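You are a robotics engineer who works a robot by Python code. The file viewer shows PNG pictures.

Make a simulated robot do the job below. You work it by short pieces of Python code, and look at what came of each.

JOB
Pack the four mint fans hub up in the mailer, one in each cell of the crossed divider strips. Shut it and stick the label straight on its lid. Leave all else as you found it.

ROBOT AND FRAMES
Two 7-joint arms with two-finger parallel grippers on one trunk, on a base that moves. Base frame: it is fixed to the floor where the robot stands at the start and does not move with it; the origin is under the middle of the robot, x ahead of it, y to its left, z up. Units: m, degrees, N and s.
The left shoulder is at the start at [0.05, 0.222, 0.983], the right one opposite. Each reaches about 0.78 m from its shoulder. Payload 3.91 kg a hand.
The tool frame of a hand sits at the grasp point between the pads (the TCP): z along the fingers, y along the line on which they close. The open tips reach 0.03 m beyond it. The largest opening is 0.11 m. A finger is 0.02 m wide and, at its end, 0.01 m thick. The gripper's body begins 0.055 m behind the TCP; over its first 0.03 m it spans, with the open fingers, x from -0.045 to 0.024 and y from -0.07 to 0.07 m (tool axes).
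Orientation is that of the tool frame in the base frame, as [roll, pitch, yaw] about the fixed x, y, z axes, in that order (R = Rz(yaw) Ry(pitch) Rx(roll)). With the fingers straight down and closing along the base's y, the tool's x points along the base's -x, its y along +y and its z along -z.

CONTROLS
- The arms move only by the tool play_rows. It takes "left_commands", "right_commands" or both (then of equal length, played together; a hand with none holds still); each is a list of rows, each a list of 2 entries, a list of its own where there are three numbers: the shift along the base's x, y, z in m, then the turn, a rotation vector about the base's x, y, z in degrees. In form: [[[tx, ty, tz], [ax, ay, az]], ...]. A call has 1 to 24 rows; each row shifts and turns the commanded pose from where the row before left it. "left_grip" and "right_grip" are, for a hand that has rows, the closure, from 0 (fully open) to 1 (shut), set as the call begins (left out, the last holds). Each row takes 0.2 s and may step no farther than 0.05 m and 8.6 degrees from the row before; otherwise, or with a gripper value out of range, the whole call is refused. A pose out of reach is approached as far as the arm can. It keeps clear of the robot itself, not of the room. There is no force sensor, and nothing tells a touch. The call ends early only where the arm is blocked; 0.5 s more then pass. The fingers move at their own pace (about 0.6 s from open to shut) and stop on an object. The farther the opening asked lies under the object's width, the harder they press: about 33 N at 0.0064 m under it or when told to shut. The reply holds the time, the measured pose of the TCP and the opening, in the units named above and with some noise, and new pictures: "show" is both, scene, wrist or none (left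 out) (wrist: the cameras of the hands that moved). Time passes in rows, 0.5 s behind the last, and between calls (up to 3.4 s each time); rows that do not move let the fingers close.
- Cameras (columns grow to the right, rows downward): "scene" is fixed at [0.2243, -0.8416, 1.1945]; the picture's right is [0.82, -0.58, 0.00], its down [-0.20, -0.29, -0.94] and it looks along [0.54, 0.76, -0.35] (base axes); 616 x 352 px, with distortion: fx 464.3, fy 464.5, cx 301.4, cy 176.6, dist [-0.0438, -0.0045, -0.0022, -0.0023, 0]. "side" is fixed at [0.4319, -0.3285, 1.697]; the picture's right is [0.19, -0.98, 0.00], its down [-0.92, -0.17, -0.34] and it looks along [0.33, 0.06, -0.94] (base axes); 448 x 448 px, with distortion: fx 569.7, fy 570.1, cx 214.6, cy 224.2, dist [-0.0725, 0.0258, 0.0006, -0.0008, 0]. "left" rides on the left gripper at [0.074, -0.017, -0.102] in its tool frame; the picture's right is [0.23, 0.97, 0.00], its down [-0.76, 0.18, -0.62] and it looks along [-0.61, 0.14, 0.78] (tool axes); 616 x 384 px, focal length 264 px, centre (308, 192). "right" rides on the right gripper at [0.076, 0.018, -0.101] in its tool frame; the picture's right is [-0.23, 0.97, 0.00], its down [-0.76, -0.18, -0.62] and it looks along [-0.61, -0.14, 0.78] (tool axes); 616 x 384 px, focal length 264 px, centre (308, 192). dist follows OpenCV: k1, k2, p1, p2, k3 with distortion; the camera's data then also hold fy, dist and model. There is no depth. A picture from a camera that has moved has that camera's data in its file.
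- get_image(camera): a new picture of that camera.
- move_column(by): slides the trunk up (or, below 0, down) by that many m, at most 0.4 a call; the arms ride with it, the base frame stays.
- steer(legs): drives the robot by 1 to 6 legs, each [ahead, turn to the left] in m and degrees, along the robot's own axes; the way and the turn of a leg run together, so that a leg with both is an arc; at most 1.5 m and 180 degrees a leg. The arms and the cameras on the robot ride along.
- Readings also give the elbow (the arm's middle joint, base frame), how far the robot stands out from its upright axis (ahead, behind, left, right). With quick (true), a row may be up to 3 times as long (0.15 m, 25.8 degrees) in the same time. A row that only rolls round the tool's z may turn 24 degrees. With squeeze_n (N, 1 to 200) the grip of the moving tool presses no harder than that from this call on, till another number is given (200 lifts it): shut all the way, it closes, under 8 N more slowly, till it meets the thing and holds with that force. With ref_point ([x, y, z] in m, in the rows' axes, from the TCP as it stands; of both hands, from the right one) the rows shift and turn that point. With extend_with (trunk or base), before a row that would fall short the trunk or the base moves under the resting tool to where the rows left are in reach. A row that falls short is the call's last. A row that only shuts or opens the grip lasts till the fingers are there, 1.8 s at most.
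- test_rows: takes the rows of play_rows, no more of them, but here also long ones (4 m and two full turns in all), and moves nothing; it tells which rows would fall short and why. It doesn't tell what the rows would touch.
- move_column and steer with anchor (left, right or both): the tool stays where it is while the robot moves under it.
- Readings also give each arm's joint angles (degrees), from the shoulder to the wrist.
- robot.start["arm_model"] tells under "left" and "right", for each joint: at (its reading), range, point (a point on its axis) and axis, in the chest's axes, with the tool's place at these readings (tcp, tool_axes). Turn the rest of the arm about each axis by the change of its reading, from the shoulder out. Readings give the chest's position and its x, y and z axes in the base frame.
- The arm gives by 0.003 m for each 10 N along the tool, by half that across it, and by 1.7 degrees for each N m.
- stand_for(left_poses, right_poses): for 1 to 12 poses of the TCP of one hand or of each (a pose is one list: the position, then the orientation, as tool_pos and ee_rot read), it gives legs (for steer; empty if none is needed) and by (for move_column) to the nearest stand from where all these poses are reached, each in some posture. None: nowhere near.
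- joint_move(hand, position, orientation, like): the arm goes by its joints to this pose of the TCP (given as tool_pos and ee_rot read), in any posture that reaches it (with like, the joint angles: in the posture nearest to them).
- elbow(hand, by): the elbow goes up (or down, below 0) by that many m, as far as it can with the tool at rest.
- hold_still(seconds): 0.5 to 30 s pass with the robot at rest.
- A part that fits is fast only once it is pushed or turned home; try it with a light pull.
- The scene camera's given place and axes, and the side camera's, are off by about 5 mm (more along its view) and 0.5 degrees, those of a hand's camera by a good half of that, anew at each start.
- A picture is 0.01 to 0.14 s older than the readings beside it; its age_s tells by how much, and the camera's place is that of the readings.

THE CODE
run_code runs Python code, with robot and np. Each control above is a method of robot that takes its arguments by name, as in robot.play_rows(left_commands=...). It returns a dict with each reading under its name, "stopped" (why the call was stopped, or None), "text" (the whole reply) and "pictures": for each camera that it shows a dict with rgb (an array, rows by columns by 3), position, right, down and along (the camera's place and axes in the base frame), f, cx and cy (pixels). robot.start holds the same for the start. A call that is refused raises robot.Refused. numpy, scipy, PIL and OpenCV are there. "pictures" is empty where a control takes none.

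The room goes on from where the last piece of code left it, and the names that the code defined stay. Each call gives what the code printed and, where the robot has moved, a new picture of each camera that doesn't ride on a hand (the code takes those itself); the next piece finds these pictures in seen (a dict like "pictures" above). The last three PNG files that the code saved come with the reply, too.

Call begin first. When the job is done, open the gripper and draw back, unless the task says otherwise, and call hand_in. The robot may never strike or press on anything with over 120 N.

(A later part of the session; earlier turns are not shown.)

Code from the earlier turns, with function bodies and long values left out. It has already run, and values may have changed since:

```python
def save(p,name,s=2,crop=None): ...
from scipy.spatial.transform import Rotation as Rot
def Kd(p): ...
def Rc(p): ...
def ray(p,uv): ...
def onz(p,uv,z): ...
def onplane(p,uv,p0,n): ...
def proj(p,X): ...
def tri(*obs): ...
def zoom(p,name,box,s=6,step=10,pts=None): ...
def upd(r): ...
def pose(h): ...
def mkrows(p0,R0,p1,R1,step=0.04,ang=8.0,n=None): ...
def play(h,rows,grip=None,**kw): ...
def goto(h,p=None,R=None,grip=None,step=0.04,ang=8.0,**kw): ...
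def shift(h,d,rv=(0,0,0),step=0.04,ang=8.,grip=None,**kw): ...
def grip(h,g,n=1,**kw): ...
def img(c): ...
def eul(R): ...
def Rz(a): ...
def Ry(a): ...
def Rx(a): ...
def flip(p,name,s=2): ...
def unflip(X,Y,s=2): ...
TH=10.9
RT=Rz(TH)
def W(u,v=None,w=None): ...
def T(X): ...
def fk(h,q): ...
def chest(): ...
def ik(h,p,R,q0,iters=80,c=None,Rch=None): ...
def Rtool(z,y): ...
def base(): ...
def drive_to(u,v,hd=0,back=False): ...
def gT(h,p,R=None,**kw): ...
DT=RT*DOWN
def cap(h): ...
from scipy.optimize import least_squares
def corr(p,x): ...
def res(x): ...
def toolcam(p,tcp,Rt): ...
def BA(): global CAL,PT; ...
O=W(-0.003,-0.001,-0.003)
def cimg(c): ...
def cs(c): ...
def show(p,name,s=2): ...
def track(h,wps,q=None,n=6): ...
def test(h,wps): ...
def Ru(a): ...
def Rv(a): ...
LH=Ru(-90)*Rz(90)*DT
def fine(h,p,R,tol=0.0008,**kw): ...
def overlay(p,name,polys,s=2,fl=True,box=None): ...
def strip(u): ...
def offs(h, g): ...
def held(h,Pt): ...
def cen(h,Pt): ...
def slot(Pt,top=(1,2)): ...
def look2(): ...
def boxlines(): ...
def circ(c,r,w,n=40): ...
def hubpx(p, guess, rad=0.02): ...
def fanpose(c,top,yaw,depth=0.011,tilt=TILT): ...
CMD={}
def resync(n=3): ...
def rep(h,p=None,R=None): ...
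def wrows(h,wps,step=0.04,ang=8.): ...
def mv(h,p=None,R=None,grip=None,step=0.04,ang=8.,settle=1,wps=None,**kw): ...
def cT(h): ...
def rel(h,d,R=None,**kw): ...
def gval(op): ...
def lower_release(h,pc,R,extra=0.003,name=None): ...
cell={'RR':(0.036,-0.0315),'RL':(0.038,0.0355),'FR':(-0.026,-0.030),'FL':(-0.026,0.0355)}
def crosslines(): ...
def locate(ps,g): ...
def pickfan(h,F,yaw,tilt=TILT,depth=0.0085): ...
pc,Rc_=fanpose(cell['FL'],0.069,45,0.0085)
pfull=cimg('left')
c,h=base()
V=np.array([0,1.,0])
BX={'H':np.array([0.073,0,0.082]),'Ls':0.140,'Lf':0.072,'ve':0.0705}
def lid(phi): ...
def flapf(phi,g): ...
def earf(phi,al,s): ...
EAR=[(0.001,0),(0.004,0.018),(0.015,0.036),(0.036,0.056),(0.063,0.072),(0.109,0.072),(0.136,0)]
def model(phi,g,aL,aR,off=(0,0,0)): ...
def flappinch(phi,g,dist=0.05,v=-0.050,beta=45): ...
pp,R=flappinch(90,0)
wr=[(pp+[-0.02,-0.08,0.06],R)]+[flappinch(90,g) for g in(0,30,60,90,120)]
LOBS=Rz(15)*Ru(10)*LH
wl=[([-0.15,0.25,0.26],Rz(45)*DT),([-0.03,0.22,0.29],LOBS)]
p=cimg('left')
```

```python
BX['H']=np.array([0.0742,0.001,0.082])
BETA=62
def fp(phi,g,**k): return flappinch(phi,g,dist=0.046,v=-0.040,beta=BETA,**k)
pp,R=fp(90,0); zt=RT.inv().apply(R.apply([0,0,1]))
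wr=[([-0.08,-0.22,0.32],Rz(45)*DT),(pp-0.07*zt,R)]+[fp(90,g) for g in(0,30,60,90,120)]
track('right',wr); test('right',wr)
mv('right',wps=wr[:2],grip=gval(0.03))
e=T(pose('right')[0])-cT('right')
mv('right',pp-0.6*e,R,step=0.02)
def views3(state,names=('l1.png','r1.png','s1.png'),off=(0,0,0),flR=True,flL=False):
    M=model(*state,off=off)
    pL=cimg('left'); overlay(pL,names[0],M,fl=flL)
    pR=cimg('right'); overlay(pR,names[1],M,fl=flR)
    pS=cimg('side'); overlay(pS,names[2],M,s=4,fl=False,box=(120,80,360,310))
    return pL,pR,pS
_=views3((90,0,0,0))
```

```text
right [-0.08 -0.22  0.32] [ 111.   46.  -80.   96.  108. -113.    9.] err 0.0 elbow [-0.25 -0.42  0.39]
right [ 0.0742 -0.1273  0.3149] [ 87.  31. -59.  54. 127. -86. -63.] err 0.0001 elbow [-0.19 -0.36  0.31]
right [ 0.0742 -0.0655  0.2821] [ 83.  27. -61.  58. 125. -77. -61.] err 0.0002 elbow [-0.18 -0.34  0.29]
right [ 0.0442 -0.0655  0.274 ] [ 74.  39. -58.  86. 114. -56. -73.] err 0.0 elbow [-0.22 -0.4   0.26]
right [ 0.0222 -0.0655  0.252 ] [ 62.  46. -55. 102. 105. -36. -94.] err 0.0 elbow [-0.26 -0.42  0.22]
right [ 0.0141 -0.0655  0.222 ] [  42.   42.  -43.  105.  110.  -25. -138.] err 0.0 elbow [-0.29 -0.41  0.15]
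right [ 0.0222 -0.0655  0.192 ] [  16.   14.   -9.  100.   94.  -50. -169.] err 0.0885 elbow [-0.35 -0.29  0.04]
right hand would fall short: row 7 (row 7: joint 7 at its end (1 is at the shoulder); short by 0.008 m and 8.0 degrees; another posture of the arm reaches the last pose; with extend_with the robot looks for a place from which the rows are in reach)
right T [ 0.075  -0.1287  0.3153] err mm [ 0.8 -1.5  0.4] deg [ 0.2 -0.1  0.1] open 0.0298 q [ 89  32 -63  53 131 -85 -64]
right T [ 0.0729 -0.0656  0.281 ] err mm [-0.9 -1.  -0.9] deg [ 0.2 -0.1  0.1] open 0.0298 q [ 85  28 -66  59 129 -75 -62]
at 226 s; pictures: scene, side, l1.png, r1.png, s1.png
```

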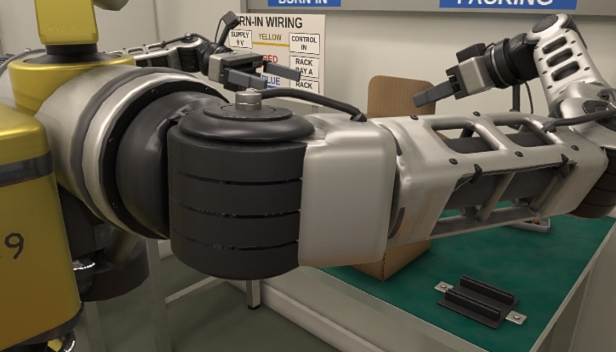

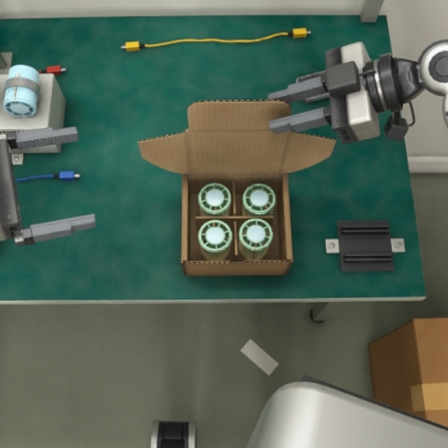

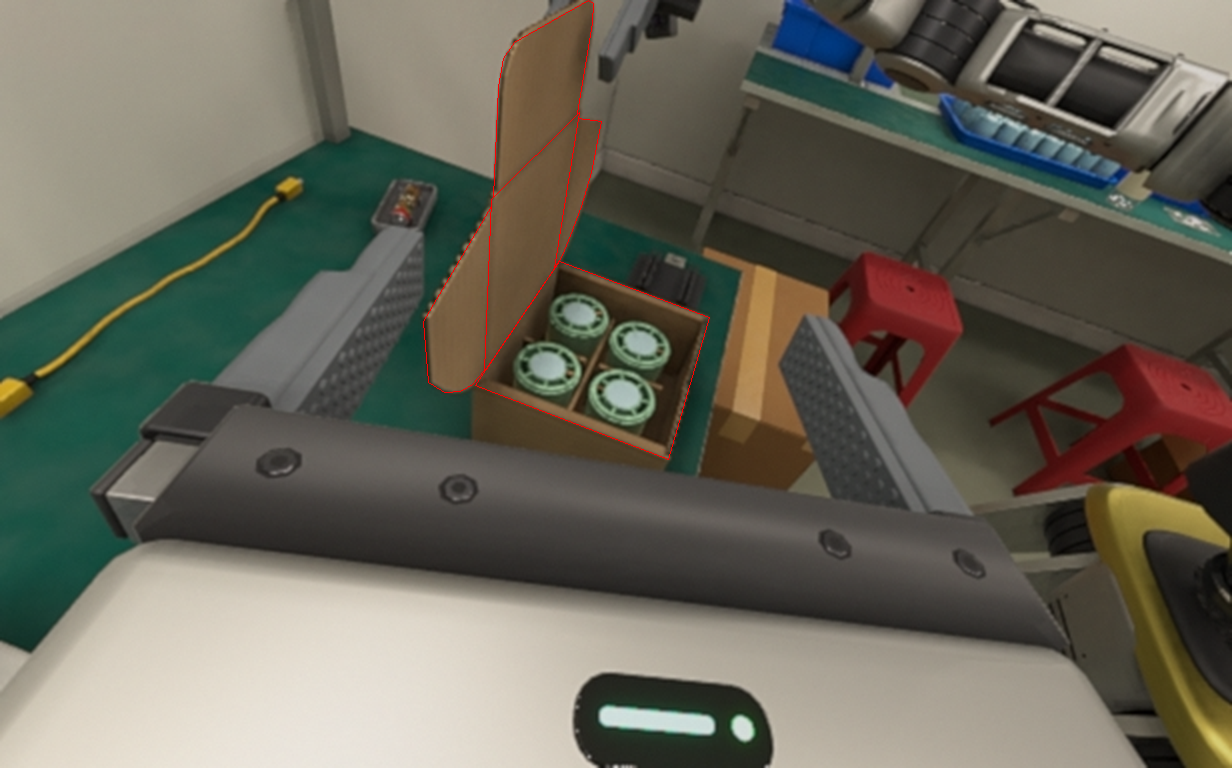

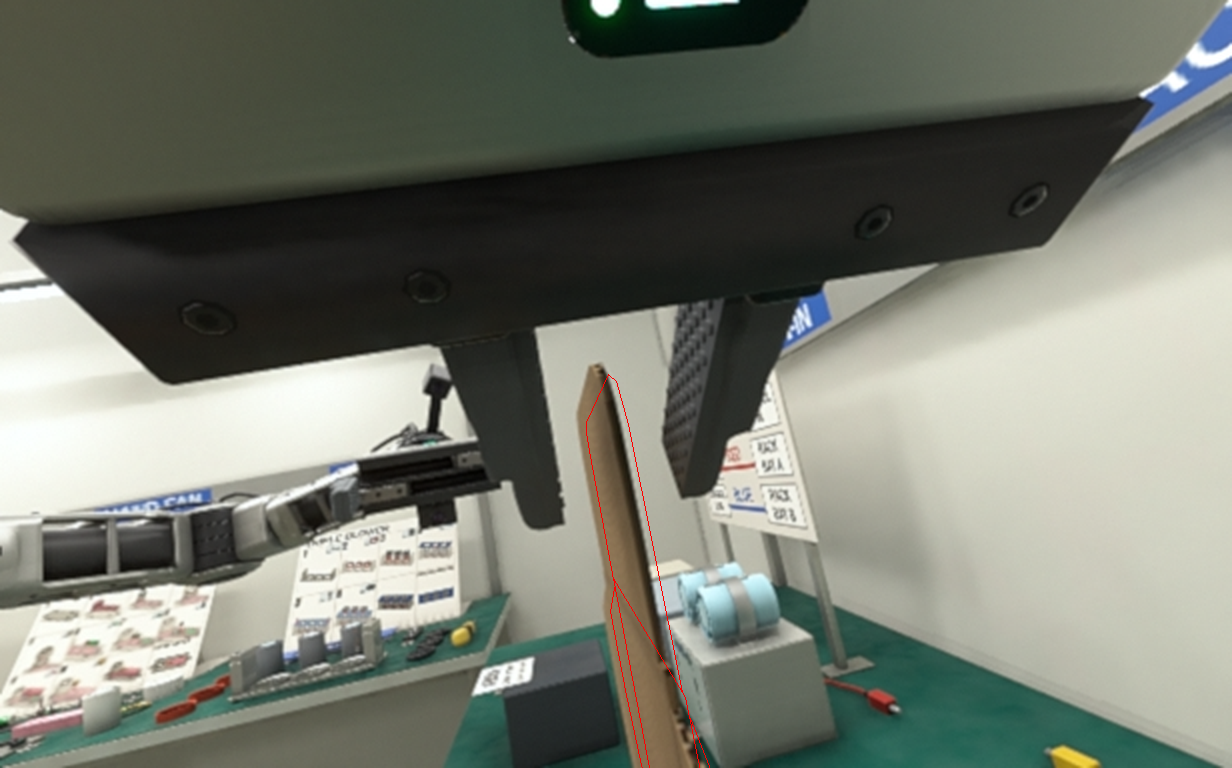

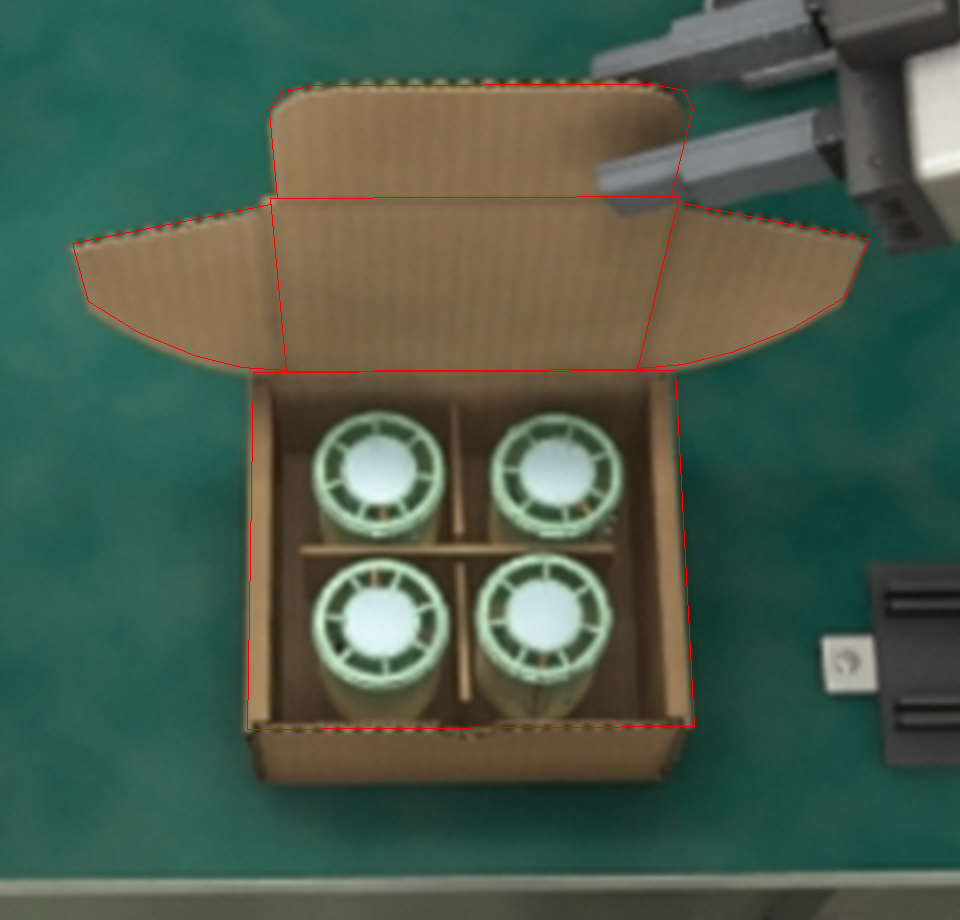

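```python
grip('right',gval(0.0045),2,squeeze_n=200)
mv('right',wps=[fp(90,g) for g in np.arange(5,61,5)])
_=views3((90,60,0,0))
def test2(h,wps):
    rows,end=wrows(h,wps,step=0.05,ang=8.5)
    if len(rows)>24: rows,end=wrows(h,wps,step=1,ang=100)
    print(robot.test_rows(**{h+'_commands':rows})['text'])
for ph,be in[(90,62),(90,50),(100,55),(105,62)]:
    wp=[flappinch(90+(ph-90)*t,60+60*t,dist=0.046,v=-0.040,beta=62+(be-62)*t) for t in np.linspace(0,1,9)[1:]]
    print(ph,be); test2('right',wp); track('right',wp[3::4],n=12)
```

```text
right open 0.0055 [0.8317, -0.3552, 1.059]
right T [ 0.0216 -0.0656  0.2499] err mm [-0.5 -0.1 -2.1] deg [0.1 0.3 0.3] open 0.0025 q [ 64  48 -59 102 108 -33 -96]
90 62
right hand would fall short: row 8 (row 8: joint 7 at its end (1 is at the shoulder); short by 0.007 m and 8.0 degrees; another posture of the arm reaches the last pose; with extend_with the robot looks for a place from which the rows are in reach)
right [ 0.0141 -0.0655  0.222 ] [  43.   44.  -45.  105.  113.  -23. -140.] err 0.0 elbow [-0.29 -0.41  0.16]
right [ 0.0222 -0.0655  0.192 ] [  17.   10.   -6.   99.   92.  -54. -171.] err 0.0691 elbow [-0.35 -0.27  0.04]
90 50
right hand would fall short: row 8 (row 8: joint 7 at its end (1 is at the shoulder); short by 0.008 m and 7.0 degrees; another posture of the arm reaches the last pose; with extend_with the robot looks for a place from which the rows are in reach)
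right [ 0.0114 -0.0639  0.222 ] [  50.   49.  -58.  110.   96.  -10. -118.] err 0.0002 elbow [-0.29 -0.43  0.19]
right [ 0.0177 -0.062   0.1894] [  11.    8.   -7.  106.   84.  -40. -168.] err 0.0728 elbow [-0.38 -0.26  0.03]
100 55
every row is in reach
right [ 0.025  -0.0646  0.2268] [  51.   46.  -54.  106.  104.  -18. -122.] err 0.0002 elbow [-0.28 -0.42  0.18]
right [ 0.0391 -0.0636  0.1983] [  24.   18.  -17.   97.  101.  -37. -171.] err 0.0001 elbow [-0.32 -0.3   0.06]
105 62
every row is in reach
right [ 0.0329 -0.0655  0.2286] [  50.   44.  -49.  101.  111.  -26. -129.] err 0.0002 elbow [-0.27 -0.41  0.18]
right [ 0.0524 -0.0655  0.2017] [  34.   26.  -27.   91.  114.  -38. -170.] err 0.0 elbow [-0.29 -0.34  0.1 ]
at 231 s; pictures: scene, side, l1.png, r1.png, s1.png
```

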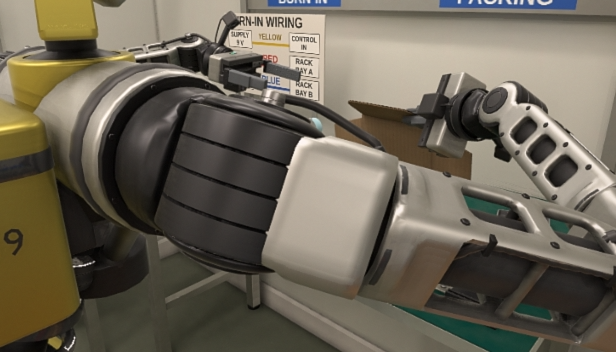

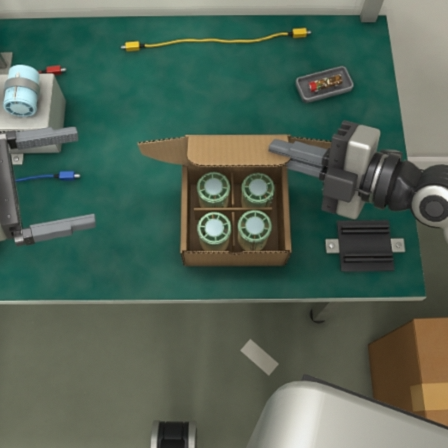

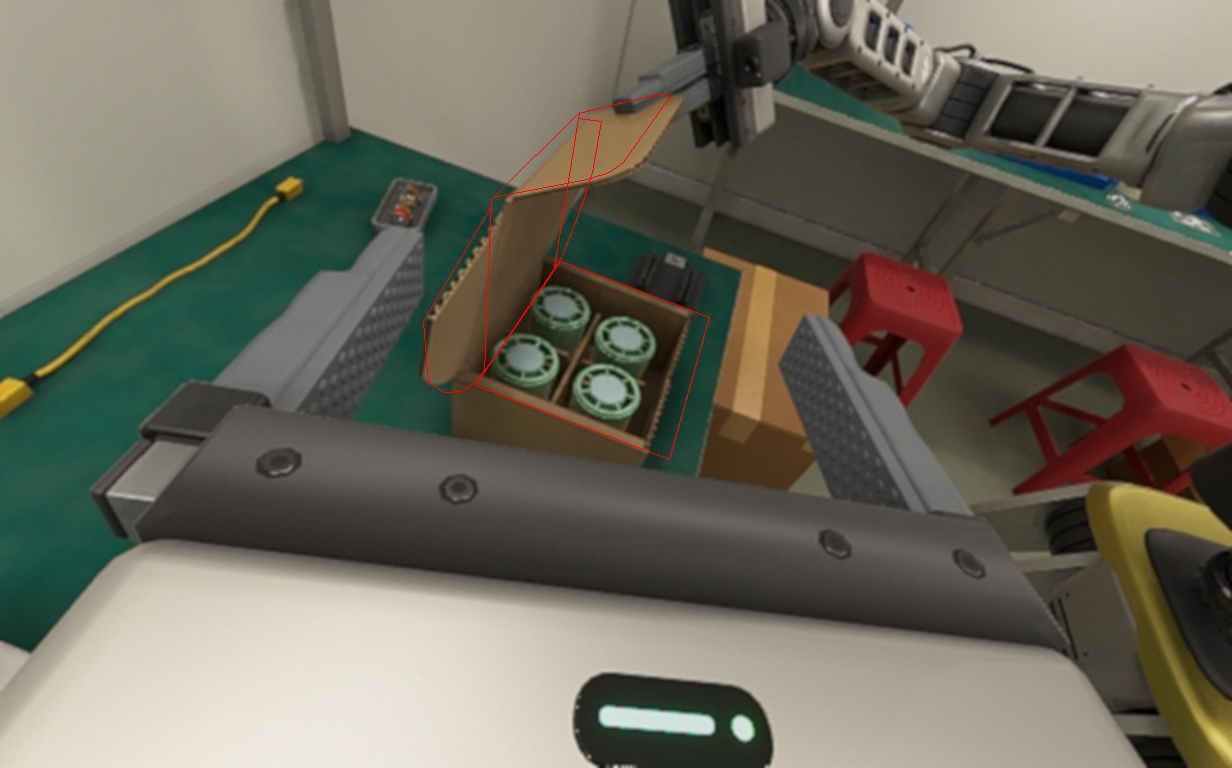

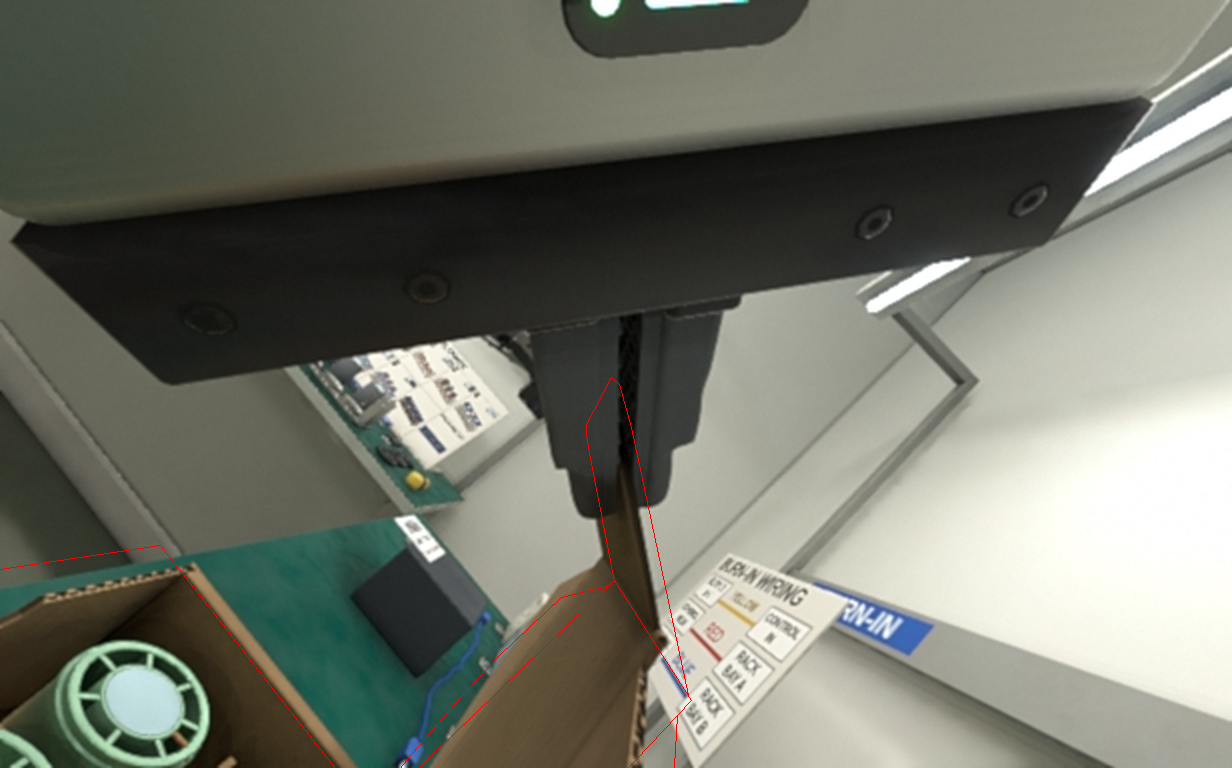

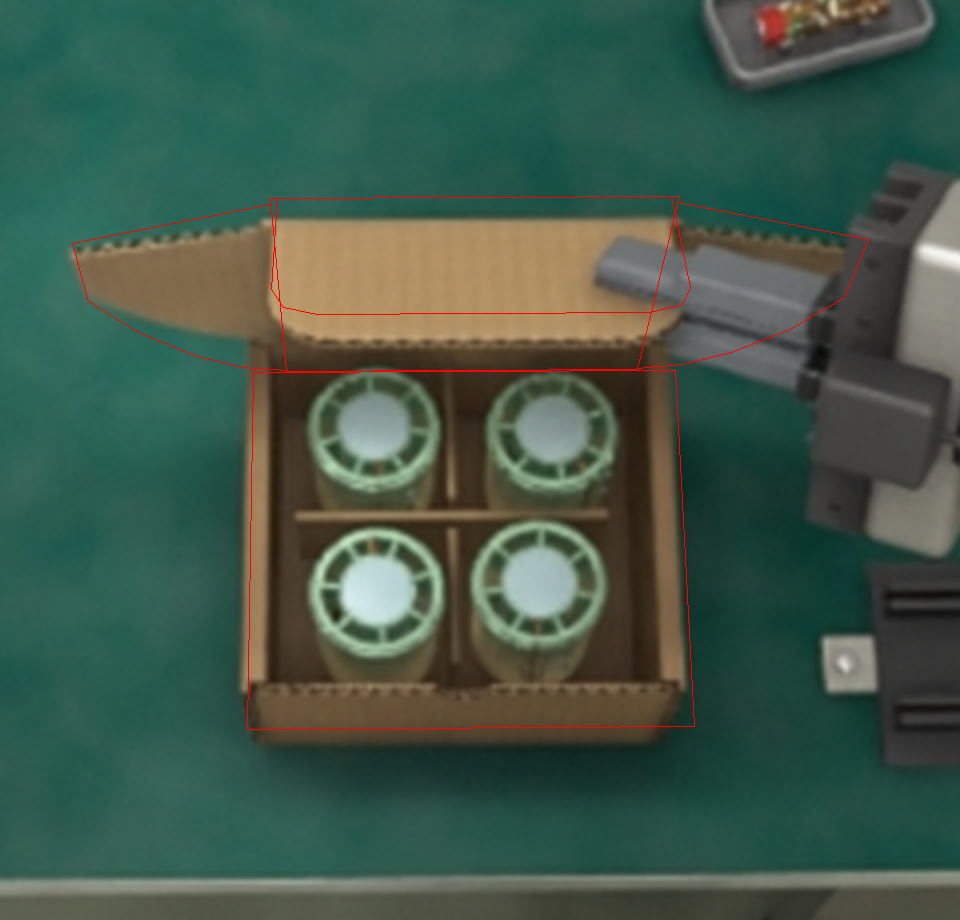

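```python
pL,pR,pS=_
def sd(x,y,s=4,o=(120,80)): return (o[0]+x/s-0.5,o[1]+y/s-0.5)
def raw(x,y,s=2): return (x/s-0.5,y/s-0.5)
for n,a,b in [('FLt',(241,692),(648,451)),('FRt',(684,690),(689,312)),('lidTL',(263,220),(508,198)),('earLtip',(69,250),(431,321))]:
    X,e=tri((pS,sd(*a)),(pL,raw(*b))); print(n,T(X),np.round(e,4))
print(T(onz(pS,sd(254,743),O[2]+0.002)),T(onz(pS,sd(660,742),O[2]+0.002)))
overlay(pL,'l1.png',[],s=5,fl=False,box=(190,20,400,240))
print(robot.hold_still(seconds=0.5)['text'])
```

```text
FLt [-0.0592  0.0872  0.0827] [0.0012 0.0012]
FRt [-0.057  -0.0827  0.0782] [0.0023 0.0023]
lidTL [0.0635 0.0736 0.2276] [0.0006 0.0006]
earLtip [0.0697 0.1443 0.1943] [0.0001 0.0001]
[-0.0579  0.0871  0.002 ] [-0.0585 -0.0814  0.002 ]
time: 231.1
left_tool_pos: [0.6765, -0.0935, 1.0674]
left_ee_rot: [-178.3, -80.0, -66.0]
left_opening: 0.1101
left_joint angles: [70.3, 73.1, -64.2, 99.2, -23.2, 52.9, -72.6]
left_elbow: [0.3165, 0.1266, 1.0615]
right_tool_pos: [0.783, -0.3664, 1.029]
right_ee_rot: [-105.3, 26.3, -20.6]
right_opening: 0.0055
right_joint angles: [64.4, 47.5, -58.9, 102.2, 108.2, -33.2, -95.7]
right_elbow: [0.5768, -0.7721, 1.0067]
trunk travel left (down, up): [-0.33, 0.153]
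robot x, y, heading: [0.2527, -0.3944, 10.4]
stands out: [0.549, 0.293, 0.565, 0.503]
chest position: [0.256, -0.3941, 1.0899]
chest axes: [[0.9838, 0.179, -0.0001], [-0.179, 0.9838, 0.0001], [0.0001, -0.0001, 1.0]]
at 231 s; pictures: scene, side, l1.png
```

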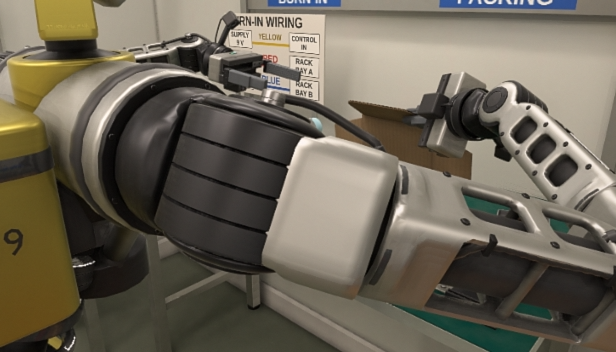

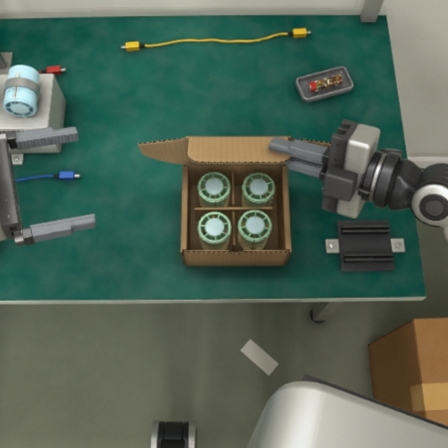

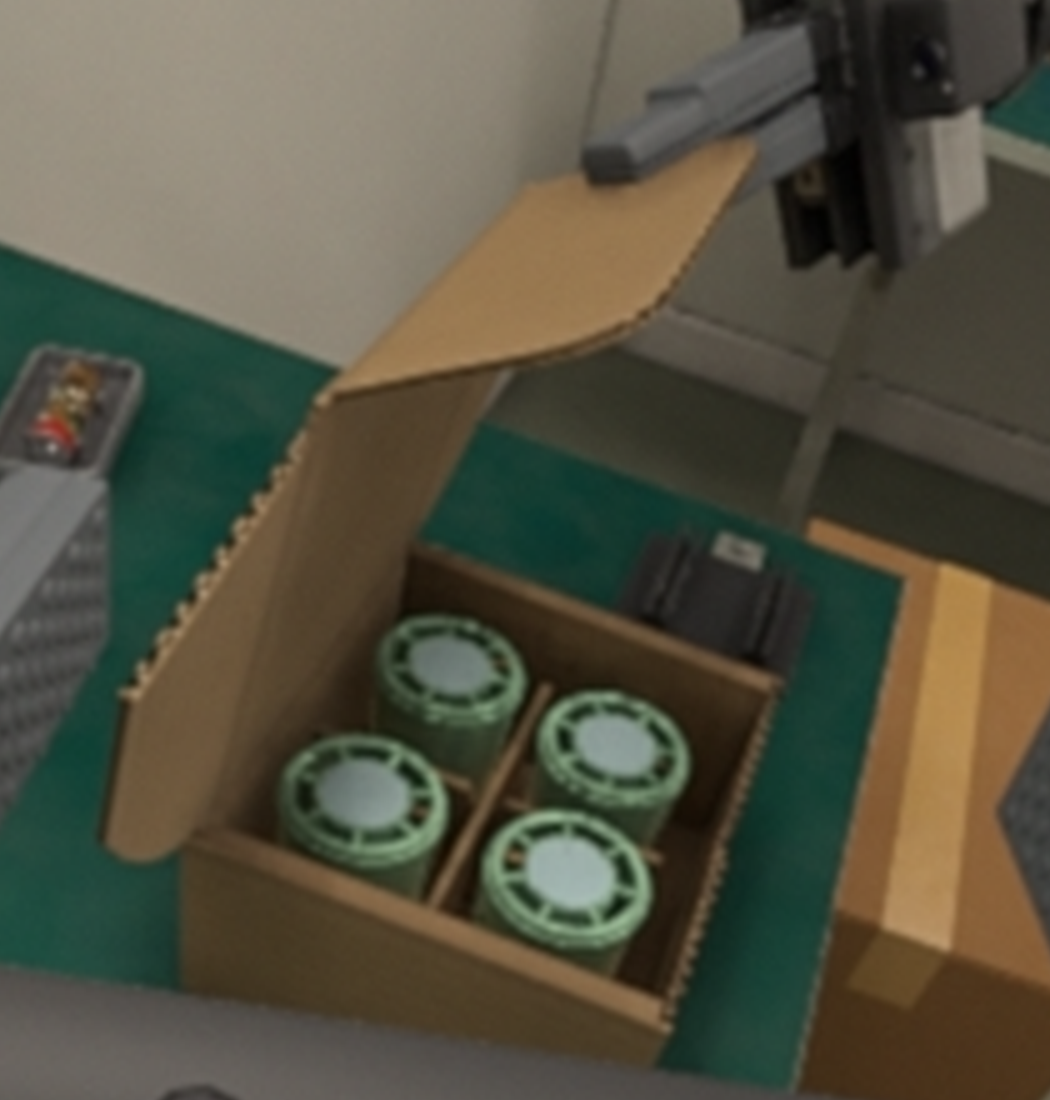

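```python
grip('right',gval(0.03),3)
pa1=cimg('left'); overlay(pa1,'l2.png',[],s=5,fl=False,box=(190,0,400,240))
zt=RT.inv().apply(CMD['right'][1].apply([0,0,1]))
rel('right',[0,-0.06,0.0],step=0.02)
pL=cimg('left'); overlay(pL,'l1.png',[],s=5,fl=False,box=(190,0,400,240))
pS=cimg('side'); overlay(pS,'s1.png',[],s=4,fl=False,box=(120,80,360,310))
```

```text
right open 0.0303 [0.7833, -0.3663, 1.0295]
right T [ 0.0223 -0.126   0.2511] err mm [ 0.2 -0.6 -0.9] deg [ 0.1 -0.3  0.2] open 0.0303 q [  59   54  -50  101  118  -40 -107]
at 233 s; pictures: scene, side, l2.png, l1.png, s1.png
```

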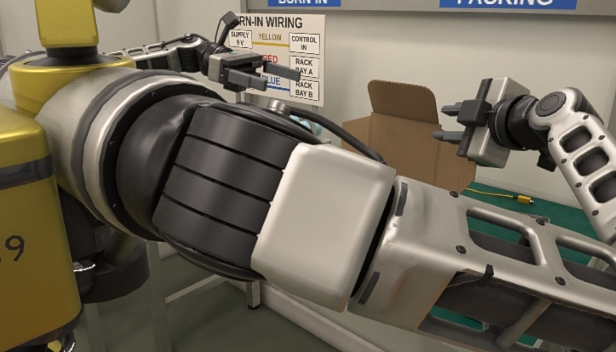

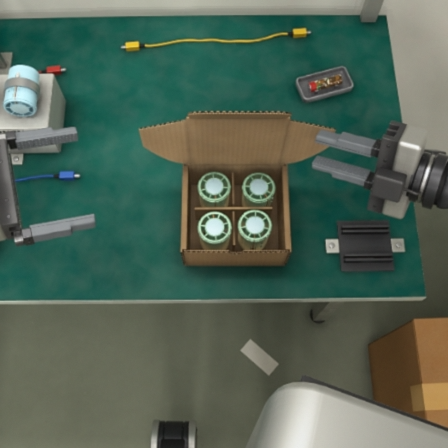

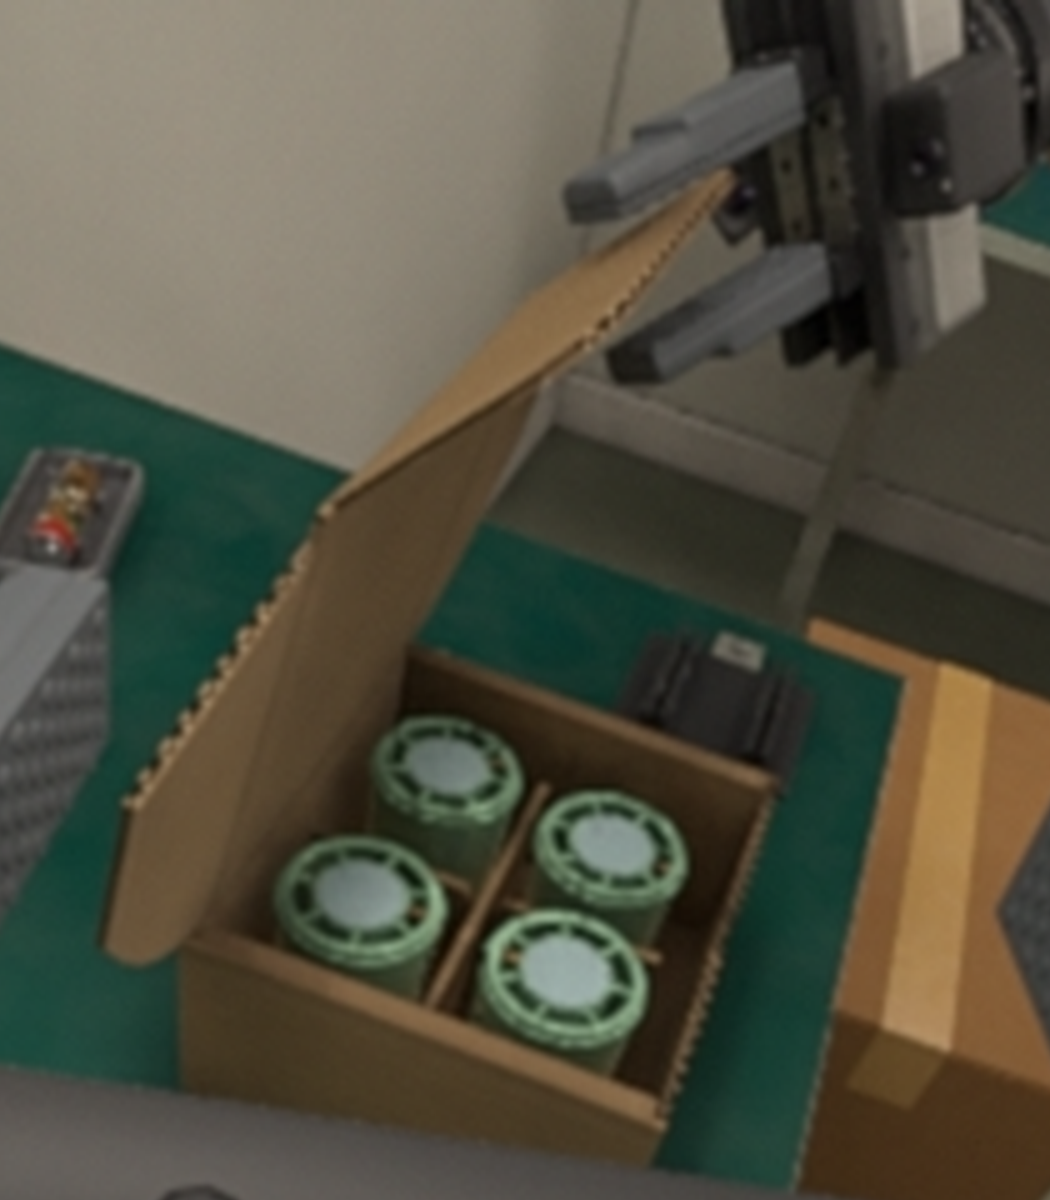

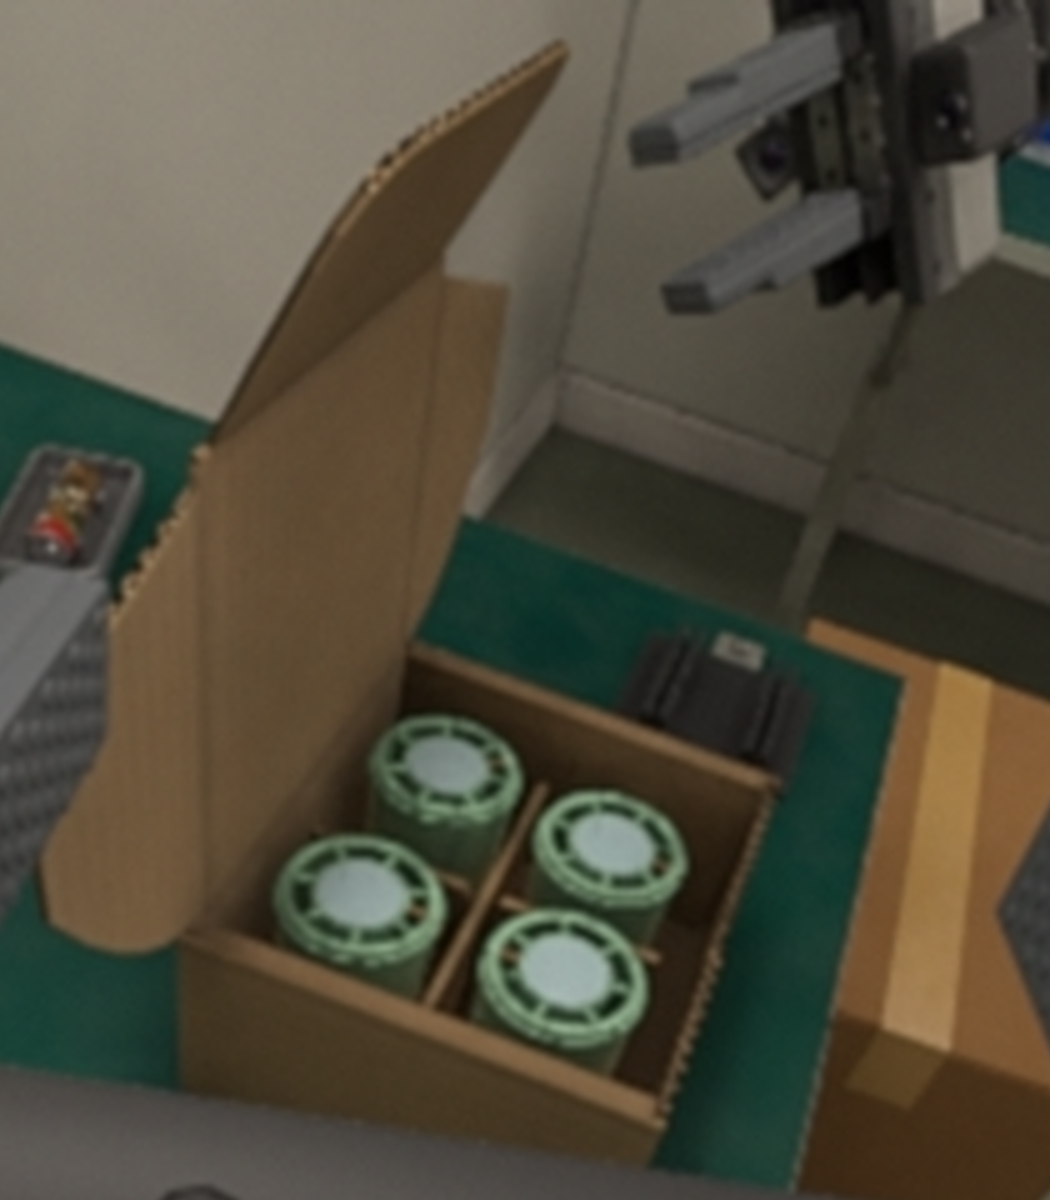

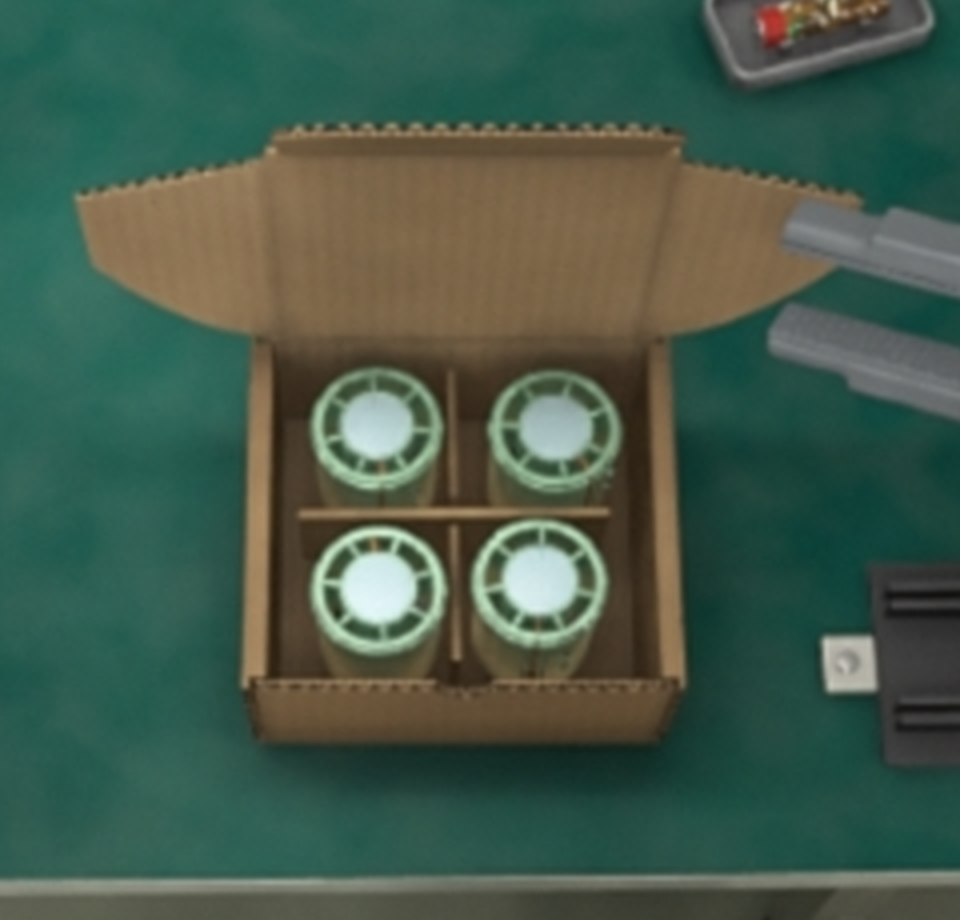

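```python
BX['H']=np.array([0.074,0.0,0.082]); BX['Ls']=0.141
def kp(st):
    du,dv,yw,phi,g,aL,aR=st
    d,m=lid(phi); c,a,n=flapf(phi,g); K={}
    for s,nm,al in((1,'L',aL),(-1,'R',aR)):
        K['F'+nm+'t']=np.array([-0.0745,s*0.085,0.081]); K['F'+nm+'b']=np.array([-0.0745,s*0.085,0.002]); K['B'+nm+'t']=np.array([0.0745,s*0.085,0.081]); K['B'+nm+'b']=np.array([0.0745,s*0.085,0.002])
        K['lid'+nm]=c+s*0.073*V; K['flap'+nm]=c+s*0.055*V+a*BX['Lf']; K['flap'+nm+'2']=c+s*0.068*V+a*(BX['Lf']-0.015)
        o,d,e,_=earf(phi,al,s); K['ear'+nm]=o+d*0.109+e*0.072; K['ear'+nm+'2']=o+d*0.063+e*0.072
    K['flapC']=c+a*BX['Lf']; K['lidC']=c
    return {k:B2T(st,x) for k,x in K.items()}
def B2T(st,x): return Rz(st[2]).apply(x)+np.array([st[0],st[1],0])
def fit(obs,st0,free=range(7),w=(0.02,0.02,10,30,30,30,30)):
    st0=np.array(st0,float); free=list(free)
    def res(x):
        st=st0.copy(); st[free]=x; K=kp(st); r=[]
        for p,a in obs:
            for k,uv in a.items(): r+=list(proj(p,W(K[k]))-np.array(uv))
        return np.r_[r,((st-st0)/np.array(w))[free]]
    s=least_squares(res,st0[free],x_scale=np.array(w)[free]); st=st0.copy(); st[free]=s.x
    print('state',np.round(st,4),'max res',round(np.abs(s.fun).max(),1)); return st
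def modelS(st): return [[B2T(st,x) for x in p] for p in model(*st[3:])]
zl=lambda x,y: sd(x,y,5,(190,0))
ST0=fit([(pS,{'FLt':sd(243,686),'FRt':sd(686,684),'FLb':sd(254,742),'FRb':sd(662,741),'earL':sd(77,195),'earR':sd(862,198),'flapC':sd(478,129),'lidL':sd(265,152),'BRt':sd(667,339),'BLt':sd(252,340)}),
 (pL,{'FLt':zl(660,1127),'FRt':zl(776,785),'BLt':zl(183,935),'lidL':zl(201,453),'flapL':zl(378,177),'flapR':zl(560,45),'earR':zl(508,287),'earL2':zl(42,868)})],[0.017,0.002,0,92,20,0,0])
ST1=fit([(pa1,{'lidL':zl(325,512),'flapL':zl(590,342),'flapR':zl(730,174),'earL':zl(130,803)})],ST0,free=[3,4])
zl2=lambda x,y: sd(x,y,5,(190,20))
ST2=fit([(_[0],{'lidL':zl2(322,400),'flapL':zl2(650,315),'flapR':zl2(755,145),'earL':zl2(127,695)})],ST0,free=[3,4])
overlay(pL,'l1.png',modelS(ST0),s=5,fl=False,box=(190,0,400,240))
```

```text
state [ 0.0167  0.0007 -0.7836 90.9243 26.2543 -2.5325 -0.7228] max res 9.3
state [ 0.0167  0.0007 -0.7836 78.7902 31.5326 -2.5325 -0.7228] max res 4.0
state [ 0.0167  0.0007 -0.7836 78.8652 45.6189 -2.5325 -0.7228] max res 5.0
at 233 s; pictures: l1.png
```

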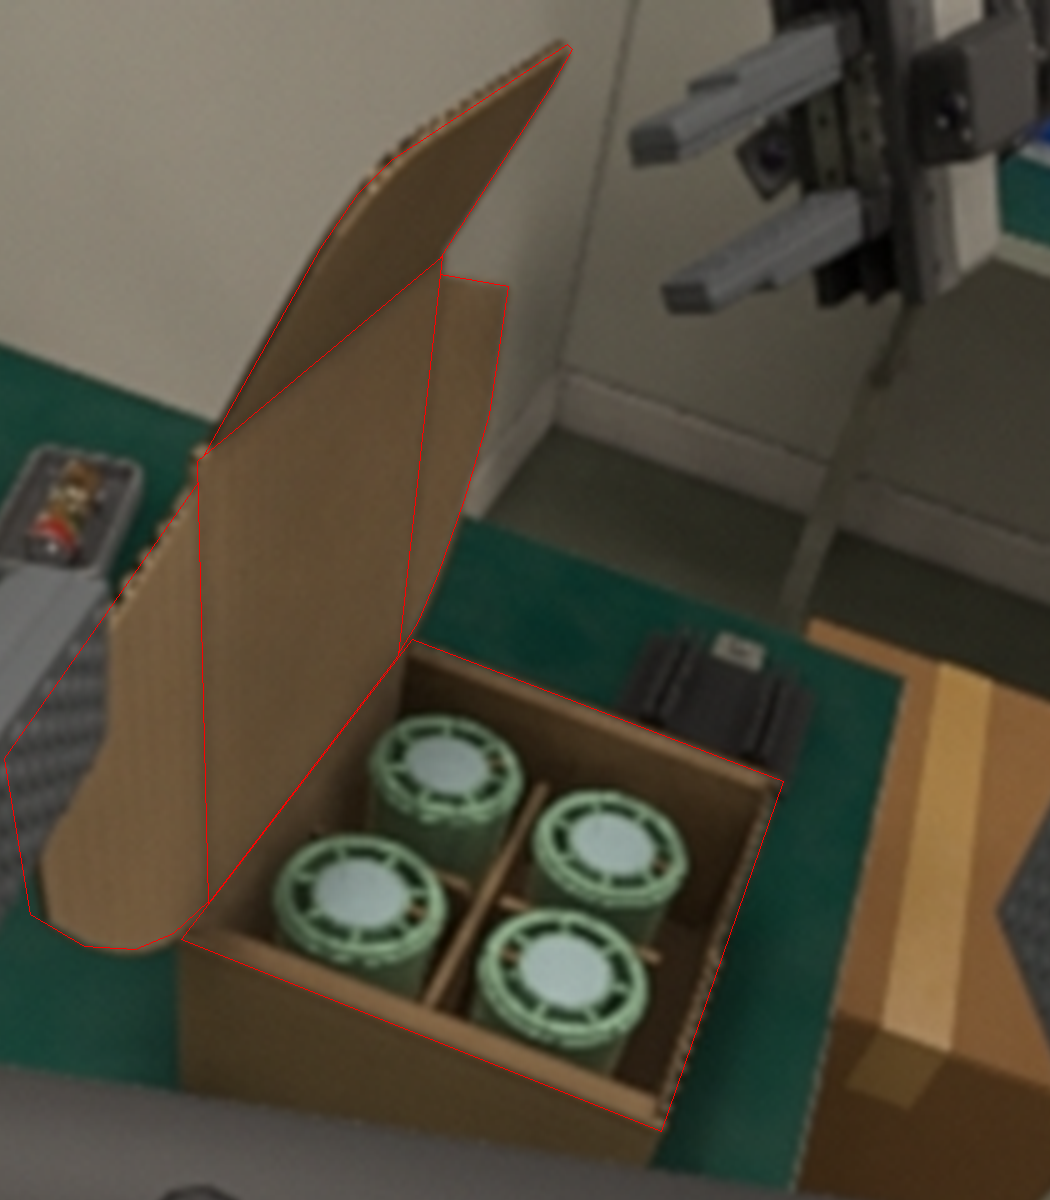

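```python
BS=np.array([0.0167,0.001,0.,91,26,0,0])
def fp(phi,g,dist=0.046,v=-0.040,beta=62):
    c,a,n=flapf(phi,g); b=np.radians(beta); z=-a*np.cos(b)+V*np.sin(b)
    return B2T(BS,c+a*dist+v*V-0.03*z),Rz(BS[2])*Rtool(z,-n)
pp,R=fp(91,26); zt=RT.inv().apply(R.apply([0,0,1]))
Rcur=CMD['right'][1]; ztw=Rcur.apply([0,0,1])
roll=lambda a: Rot.from_rotvec(ztw*a,degrees=True)*Rcur
p0=np.array([0.0,-0.19,0.32])
for sg in(1,-1):
    wr=[(p0,Rcur),(p0,roll(sg*70)),(p0,roll(sg*140)),(pp-0.07*zt,R),(pp,R),fp(80,46),fp(80,75),fp(80,106)]
    track('right',wr); print()
```

```text
right [ 0.   -0.19  0.32] [  63.   62.  -43.  101.  127.  -50. -105.] err 0.0 elbow [-0.31 -0.48  0.25]
right [ 0.   -0.19  0.32] [ 71.  65. -55. 101. 134. -46. -40.] err 0.0 elbow [-0.32 -0.48  0.27]
right [ 0.   -0.19  0.32] [ 81.  67. -68. 101. 141. -43.  26.] err 0.0 elbow [-0.33 -0.49  0.29]
right [ 0.0539 -0.1273  0.3072] [ 97.  46. -85.  77. 144. -58.  94.] err 0.0001 elbow [-0.24 -0.42  0.34]
right [ 0.0678 -0.0655  0.2774] [ 94.  38. -87.  76. 142. -50.  95.] err 0.0002 elbow [-0.21 -0.39  0.33]
right [ 0.0164 -0.0655  0.2545] [ 86.  52. -85. 103. 129. -23.  78.] err 0.0 elbow [-0.26 -0.44  0.29]
right [ 0.0064 -0.0655  0.2261] [ 59.  51. -64. 108. 127. -14.  39.] err 0.0 elbow [-0.28 -0.44  0.21]
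right [ 0.0122 -0.0655  0.1945] [ 29.  33. -32.  98. 131. -32. -13.] err 0.0 elbow [-0.31 -0.37  0.09]

right [ 0.   -0.19  0.32] [  63.   62.  -43.  101.  127.  -50. -105.] err 0.0 elbow [-0.31 -0.48  0.25]
right [ 0.   -0.19  0.32] [  50.   51.  -22.  101.  112.  -62. -168.] err 0.0 elbow [-0.3  -0.45  0.2 ]
right [ 0.   -0.19  0.32] [ 136.   61. -139.  101.    9.   37. -111.] err 0.1476 elbow [-0.34 -0.47  0.41]
right [ 0.0539 -0.1273  0.3072] [ 126.   39. -134.   77.    8.   52. -113.] err 0.0 elbow [-0.25 -0.4   0.44]
right [ 0.0678 -0.0655  0.2774] [ 120.   31. -131.   76.   11.   44. -115.] err 0.0002 elbow [-0.22 -0.36  0.43]
right [ 0.0164 -0.0655  0.2545] [ 110.   49. -117.  103.    4.   16. -147.] err 0.0 elbow [-0.26 -0.43  0.37]
right [ 0.0064 -0.0655  0.2261] [  70.   54.  -79.  108.  -18.   10. -171.] err 0.0 elbow [-0.27 -0.45  0.25]
right [ 0.0122 -0.0655  0.1945] [  19.   -2.    4.  100.  -97.   67. -171.] err 0.0345 elbow [-0.34 -0.21  0.03]
at 233 s; pictures: none, as the robot has not moved
```

```python
mv('right',wps=[(p0,Rcur),(p0,roll(70)),(p0,roll(140)),(pp-0.07*zt,R)])
mv('right',pp,R,step=0.02)
grip('right',gval(0.006),2)
print(robot.hold_still(seconds=0.5)['right_opening'])
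mv('right',wps=[fp(91-11*t,26+20*t) for t in(0.25,0.5,0.75,1)]+[fp(80,g) for g in np.arange(51,77,5)])
def V3(st,box=(190,0,400,240)):
    M=modelS(st)
    pL=cimg('left'); overlay(pL,'l1.png',M,s=5,fl=False,box=box)
    pS=cimg('side'); overlay(pS,'s1.png',M,s=4,fl=False,box=(120,80,360,310))
    return pL,pS
pL,pS=V3([*BS[:3],80,76,0,0])
```

```text
right T [ 0.0533 -0.1269  0.3063] err mm [-0.6  0.4 -0.9] deg [-0.3  0.3 -0. ] open 0.0303 q [ 96  47 -84  78 142 -58  95]
right T [ 0.067  -0.0657  0.2765] err mm [-0.7 -0.2 -0.9] deg [-0.5  0.   0.1] open 0.0303 q [ 92  38 -84  76 138 -51  97]
right open 0.0058 [0.826, -0.3564, 1.0544]
0.0058
right T [ 0.0053 -0.0669  0.2248] err mm [-1.  -1.4 -0.2] deg [-0.3 -0.2 -0.2] open 0.0062 q [ 56  51 -62 108 124 -15  40]
at 245 s; pictures: scene, side, l1.png, s1.png
```

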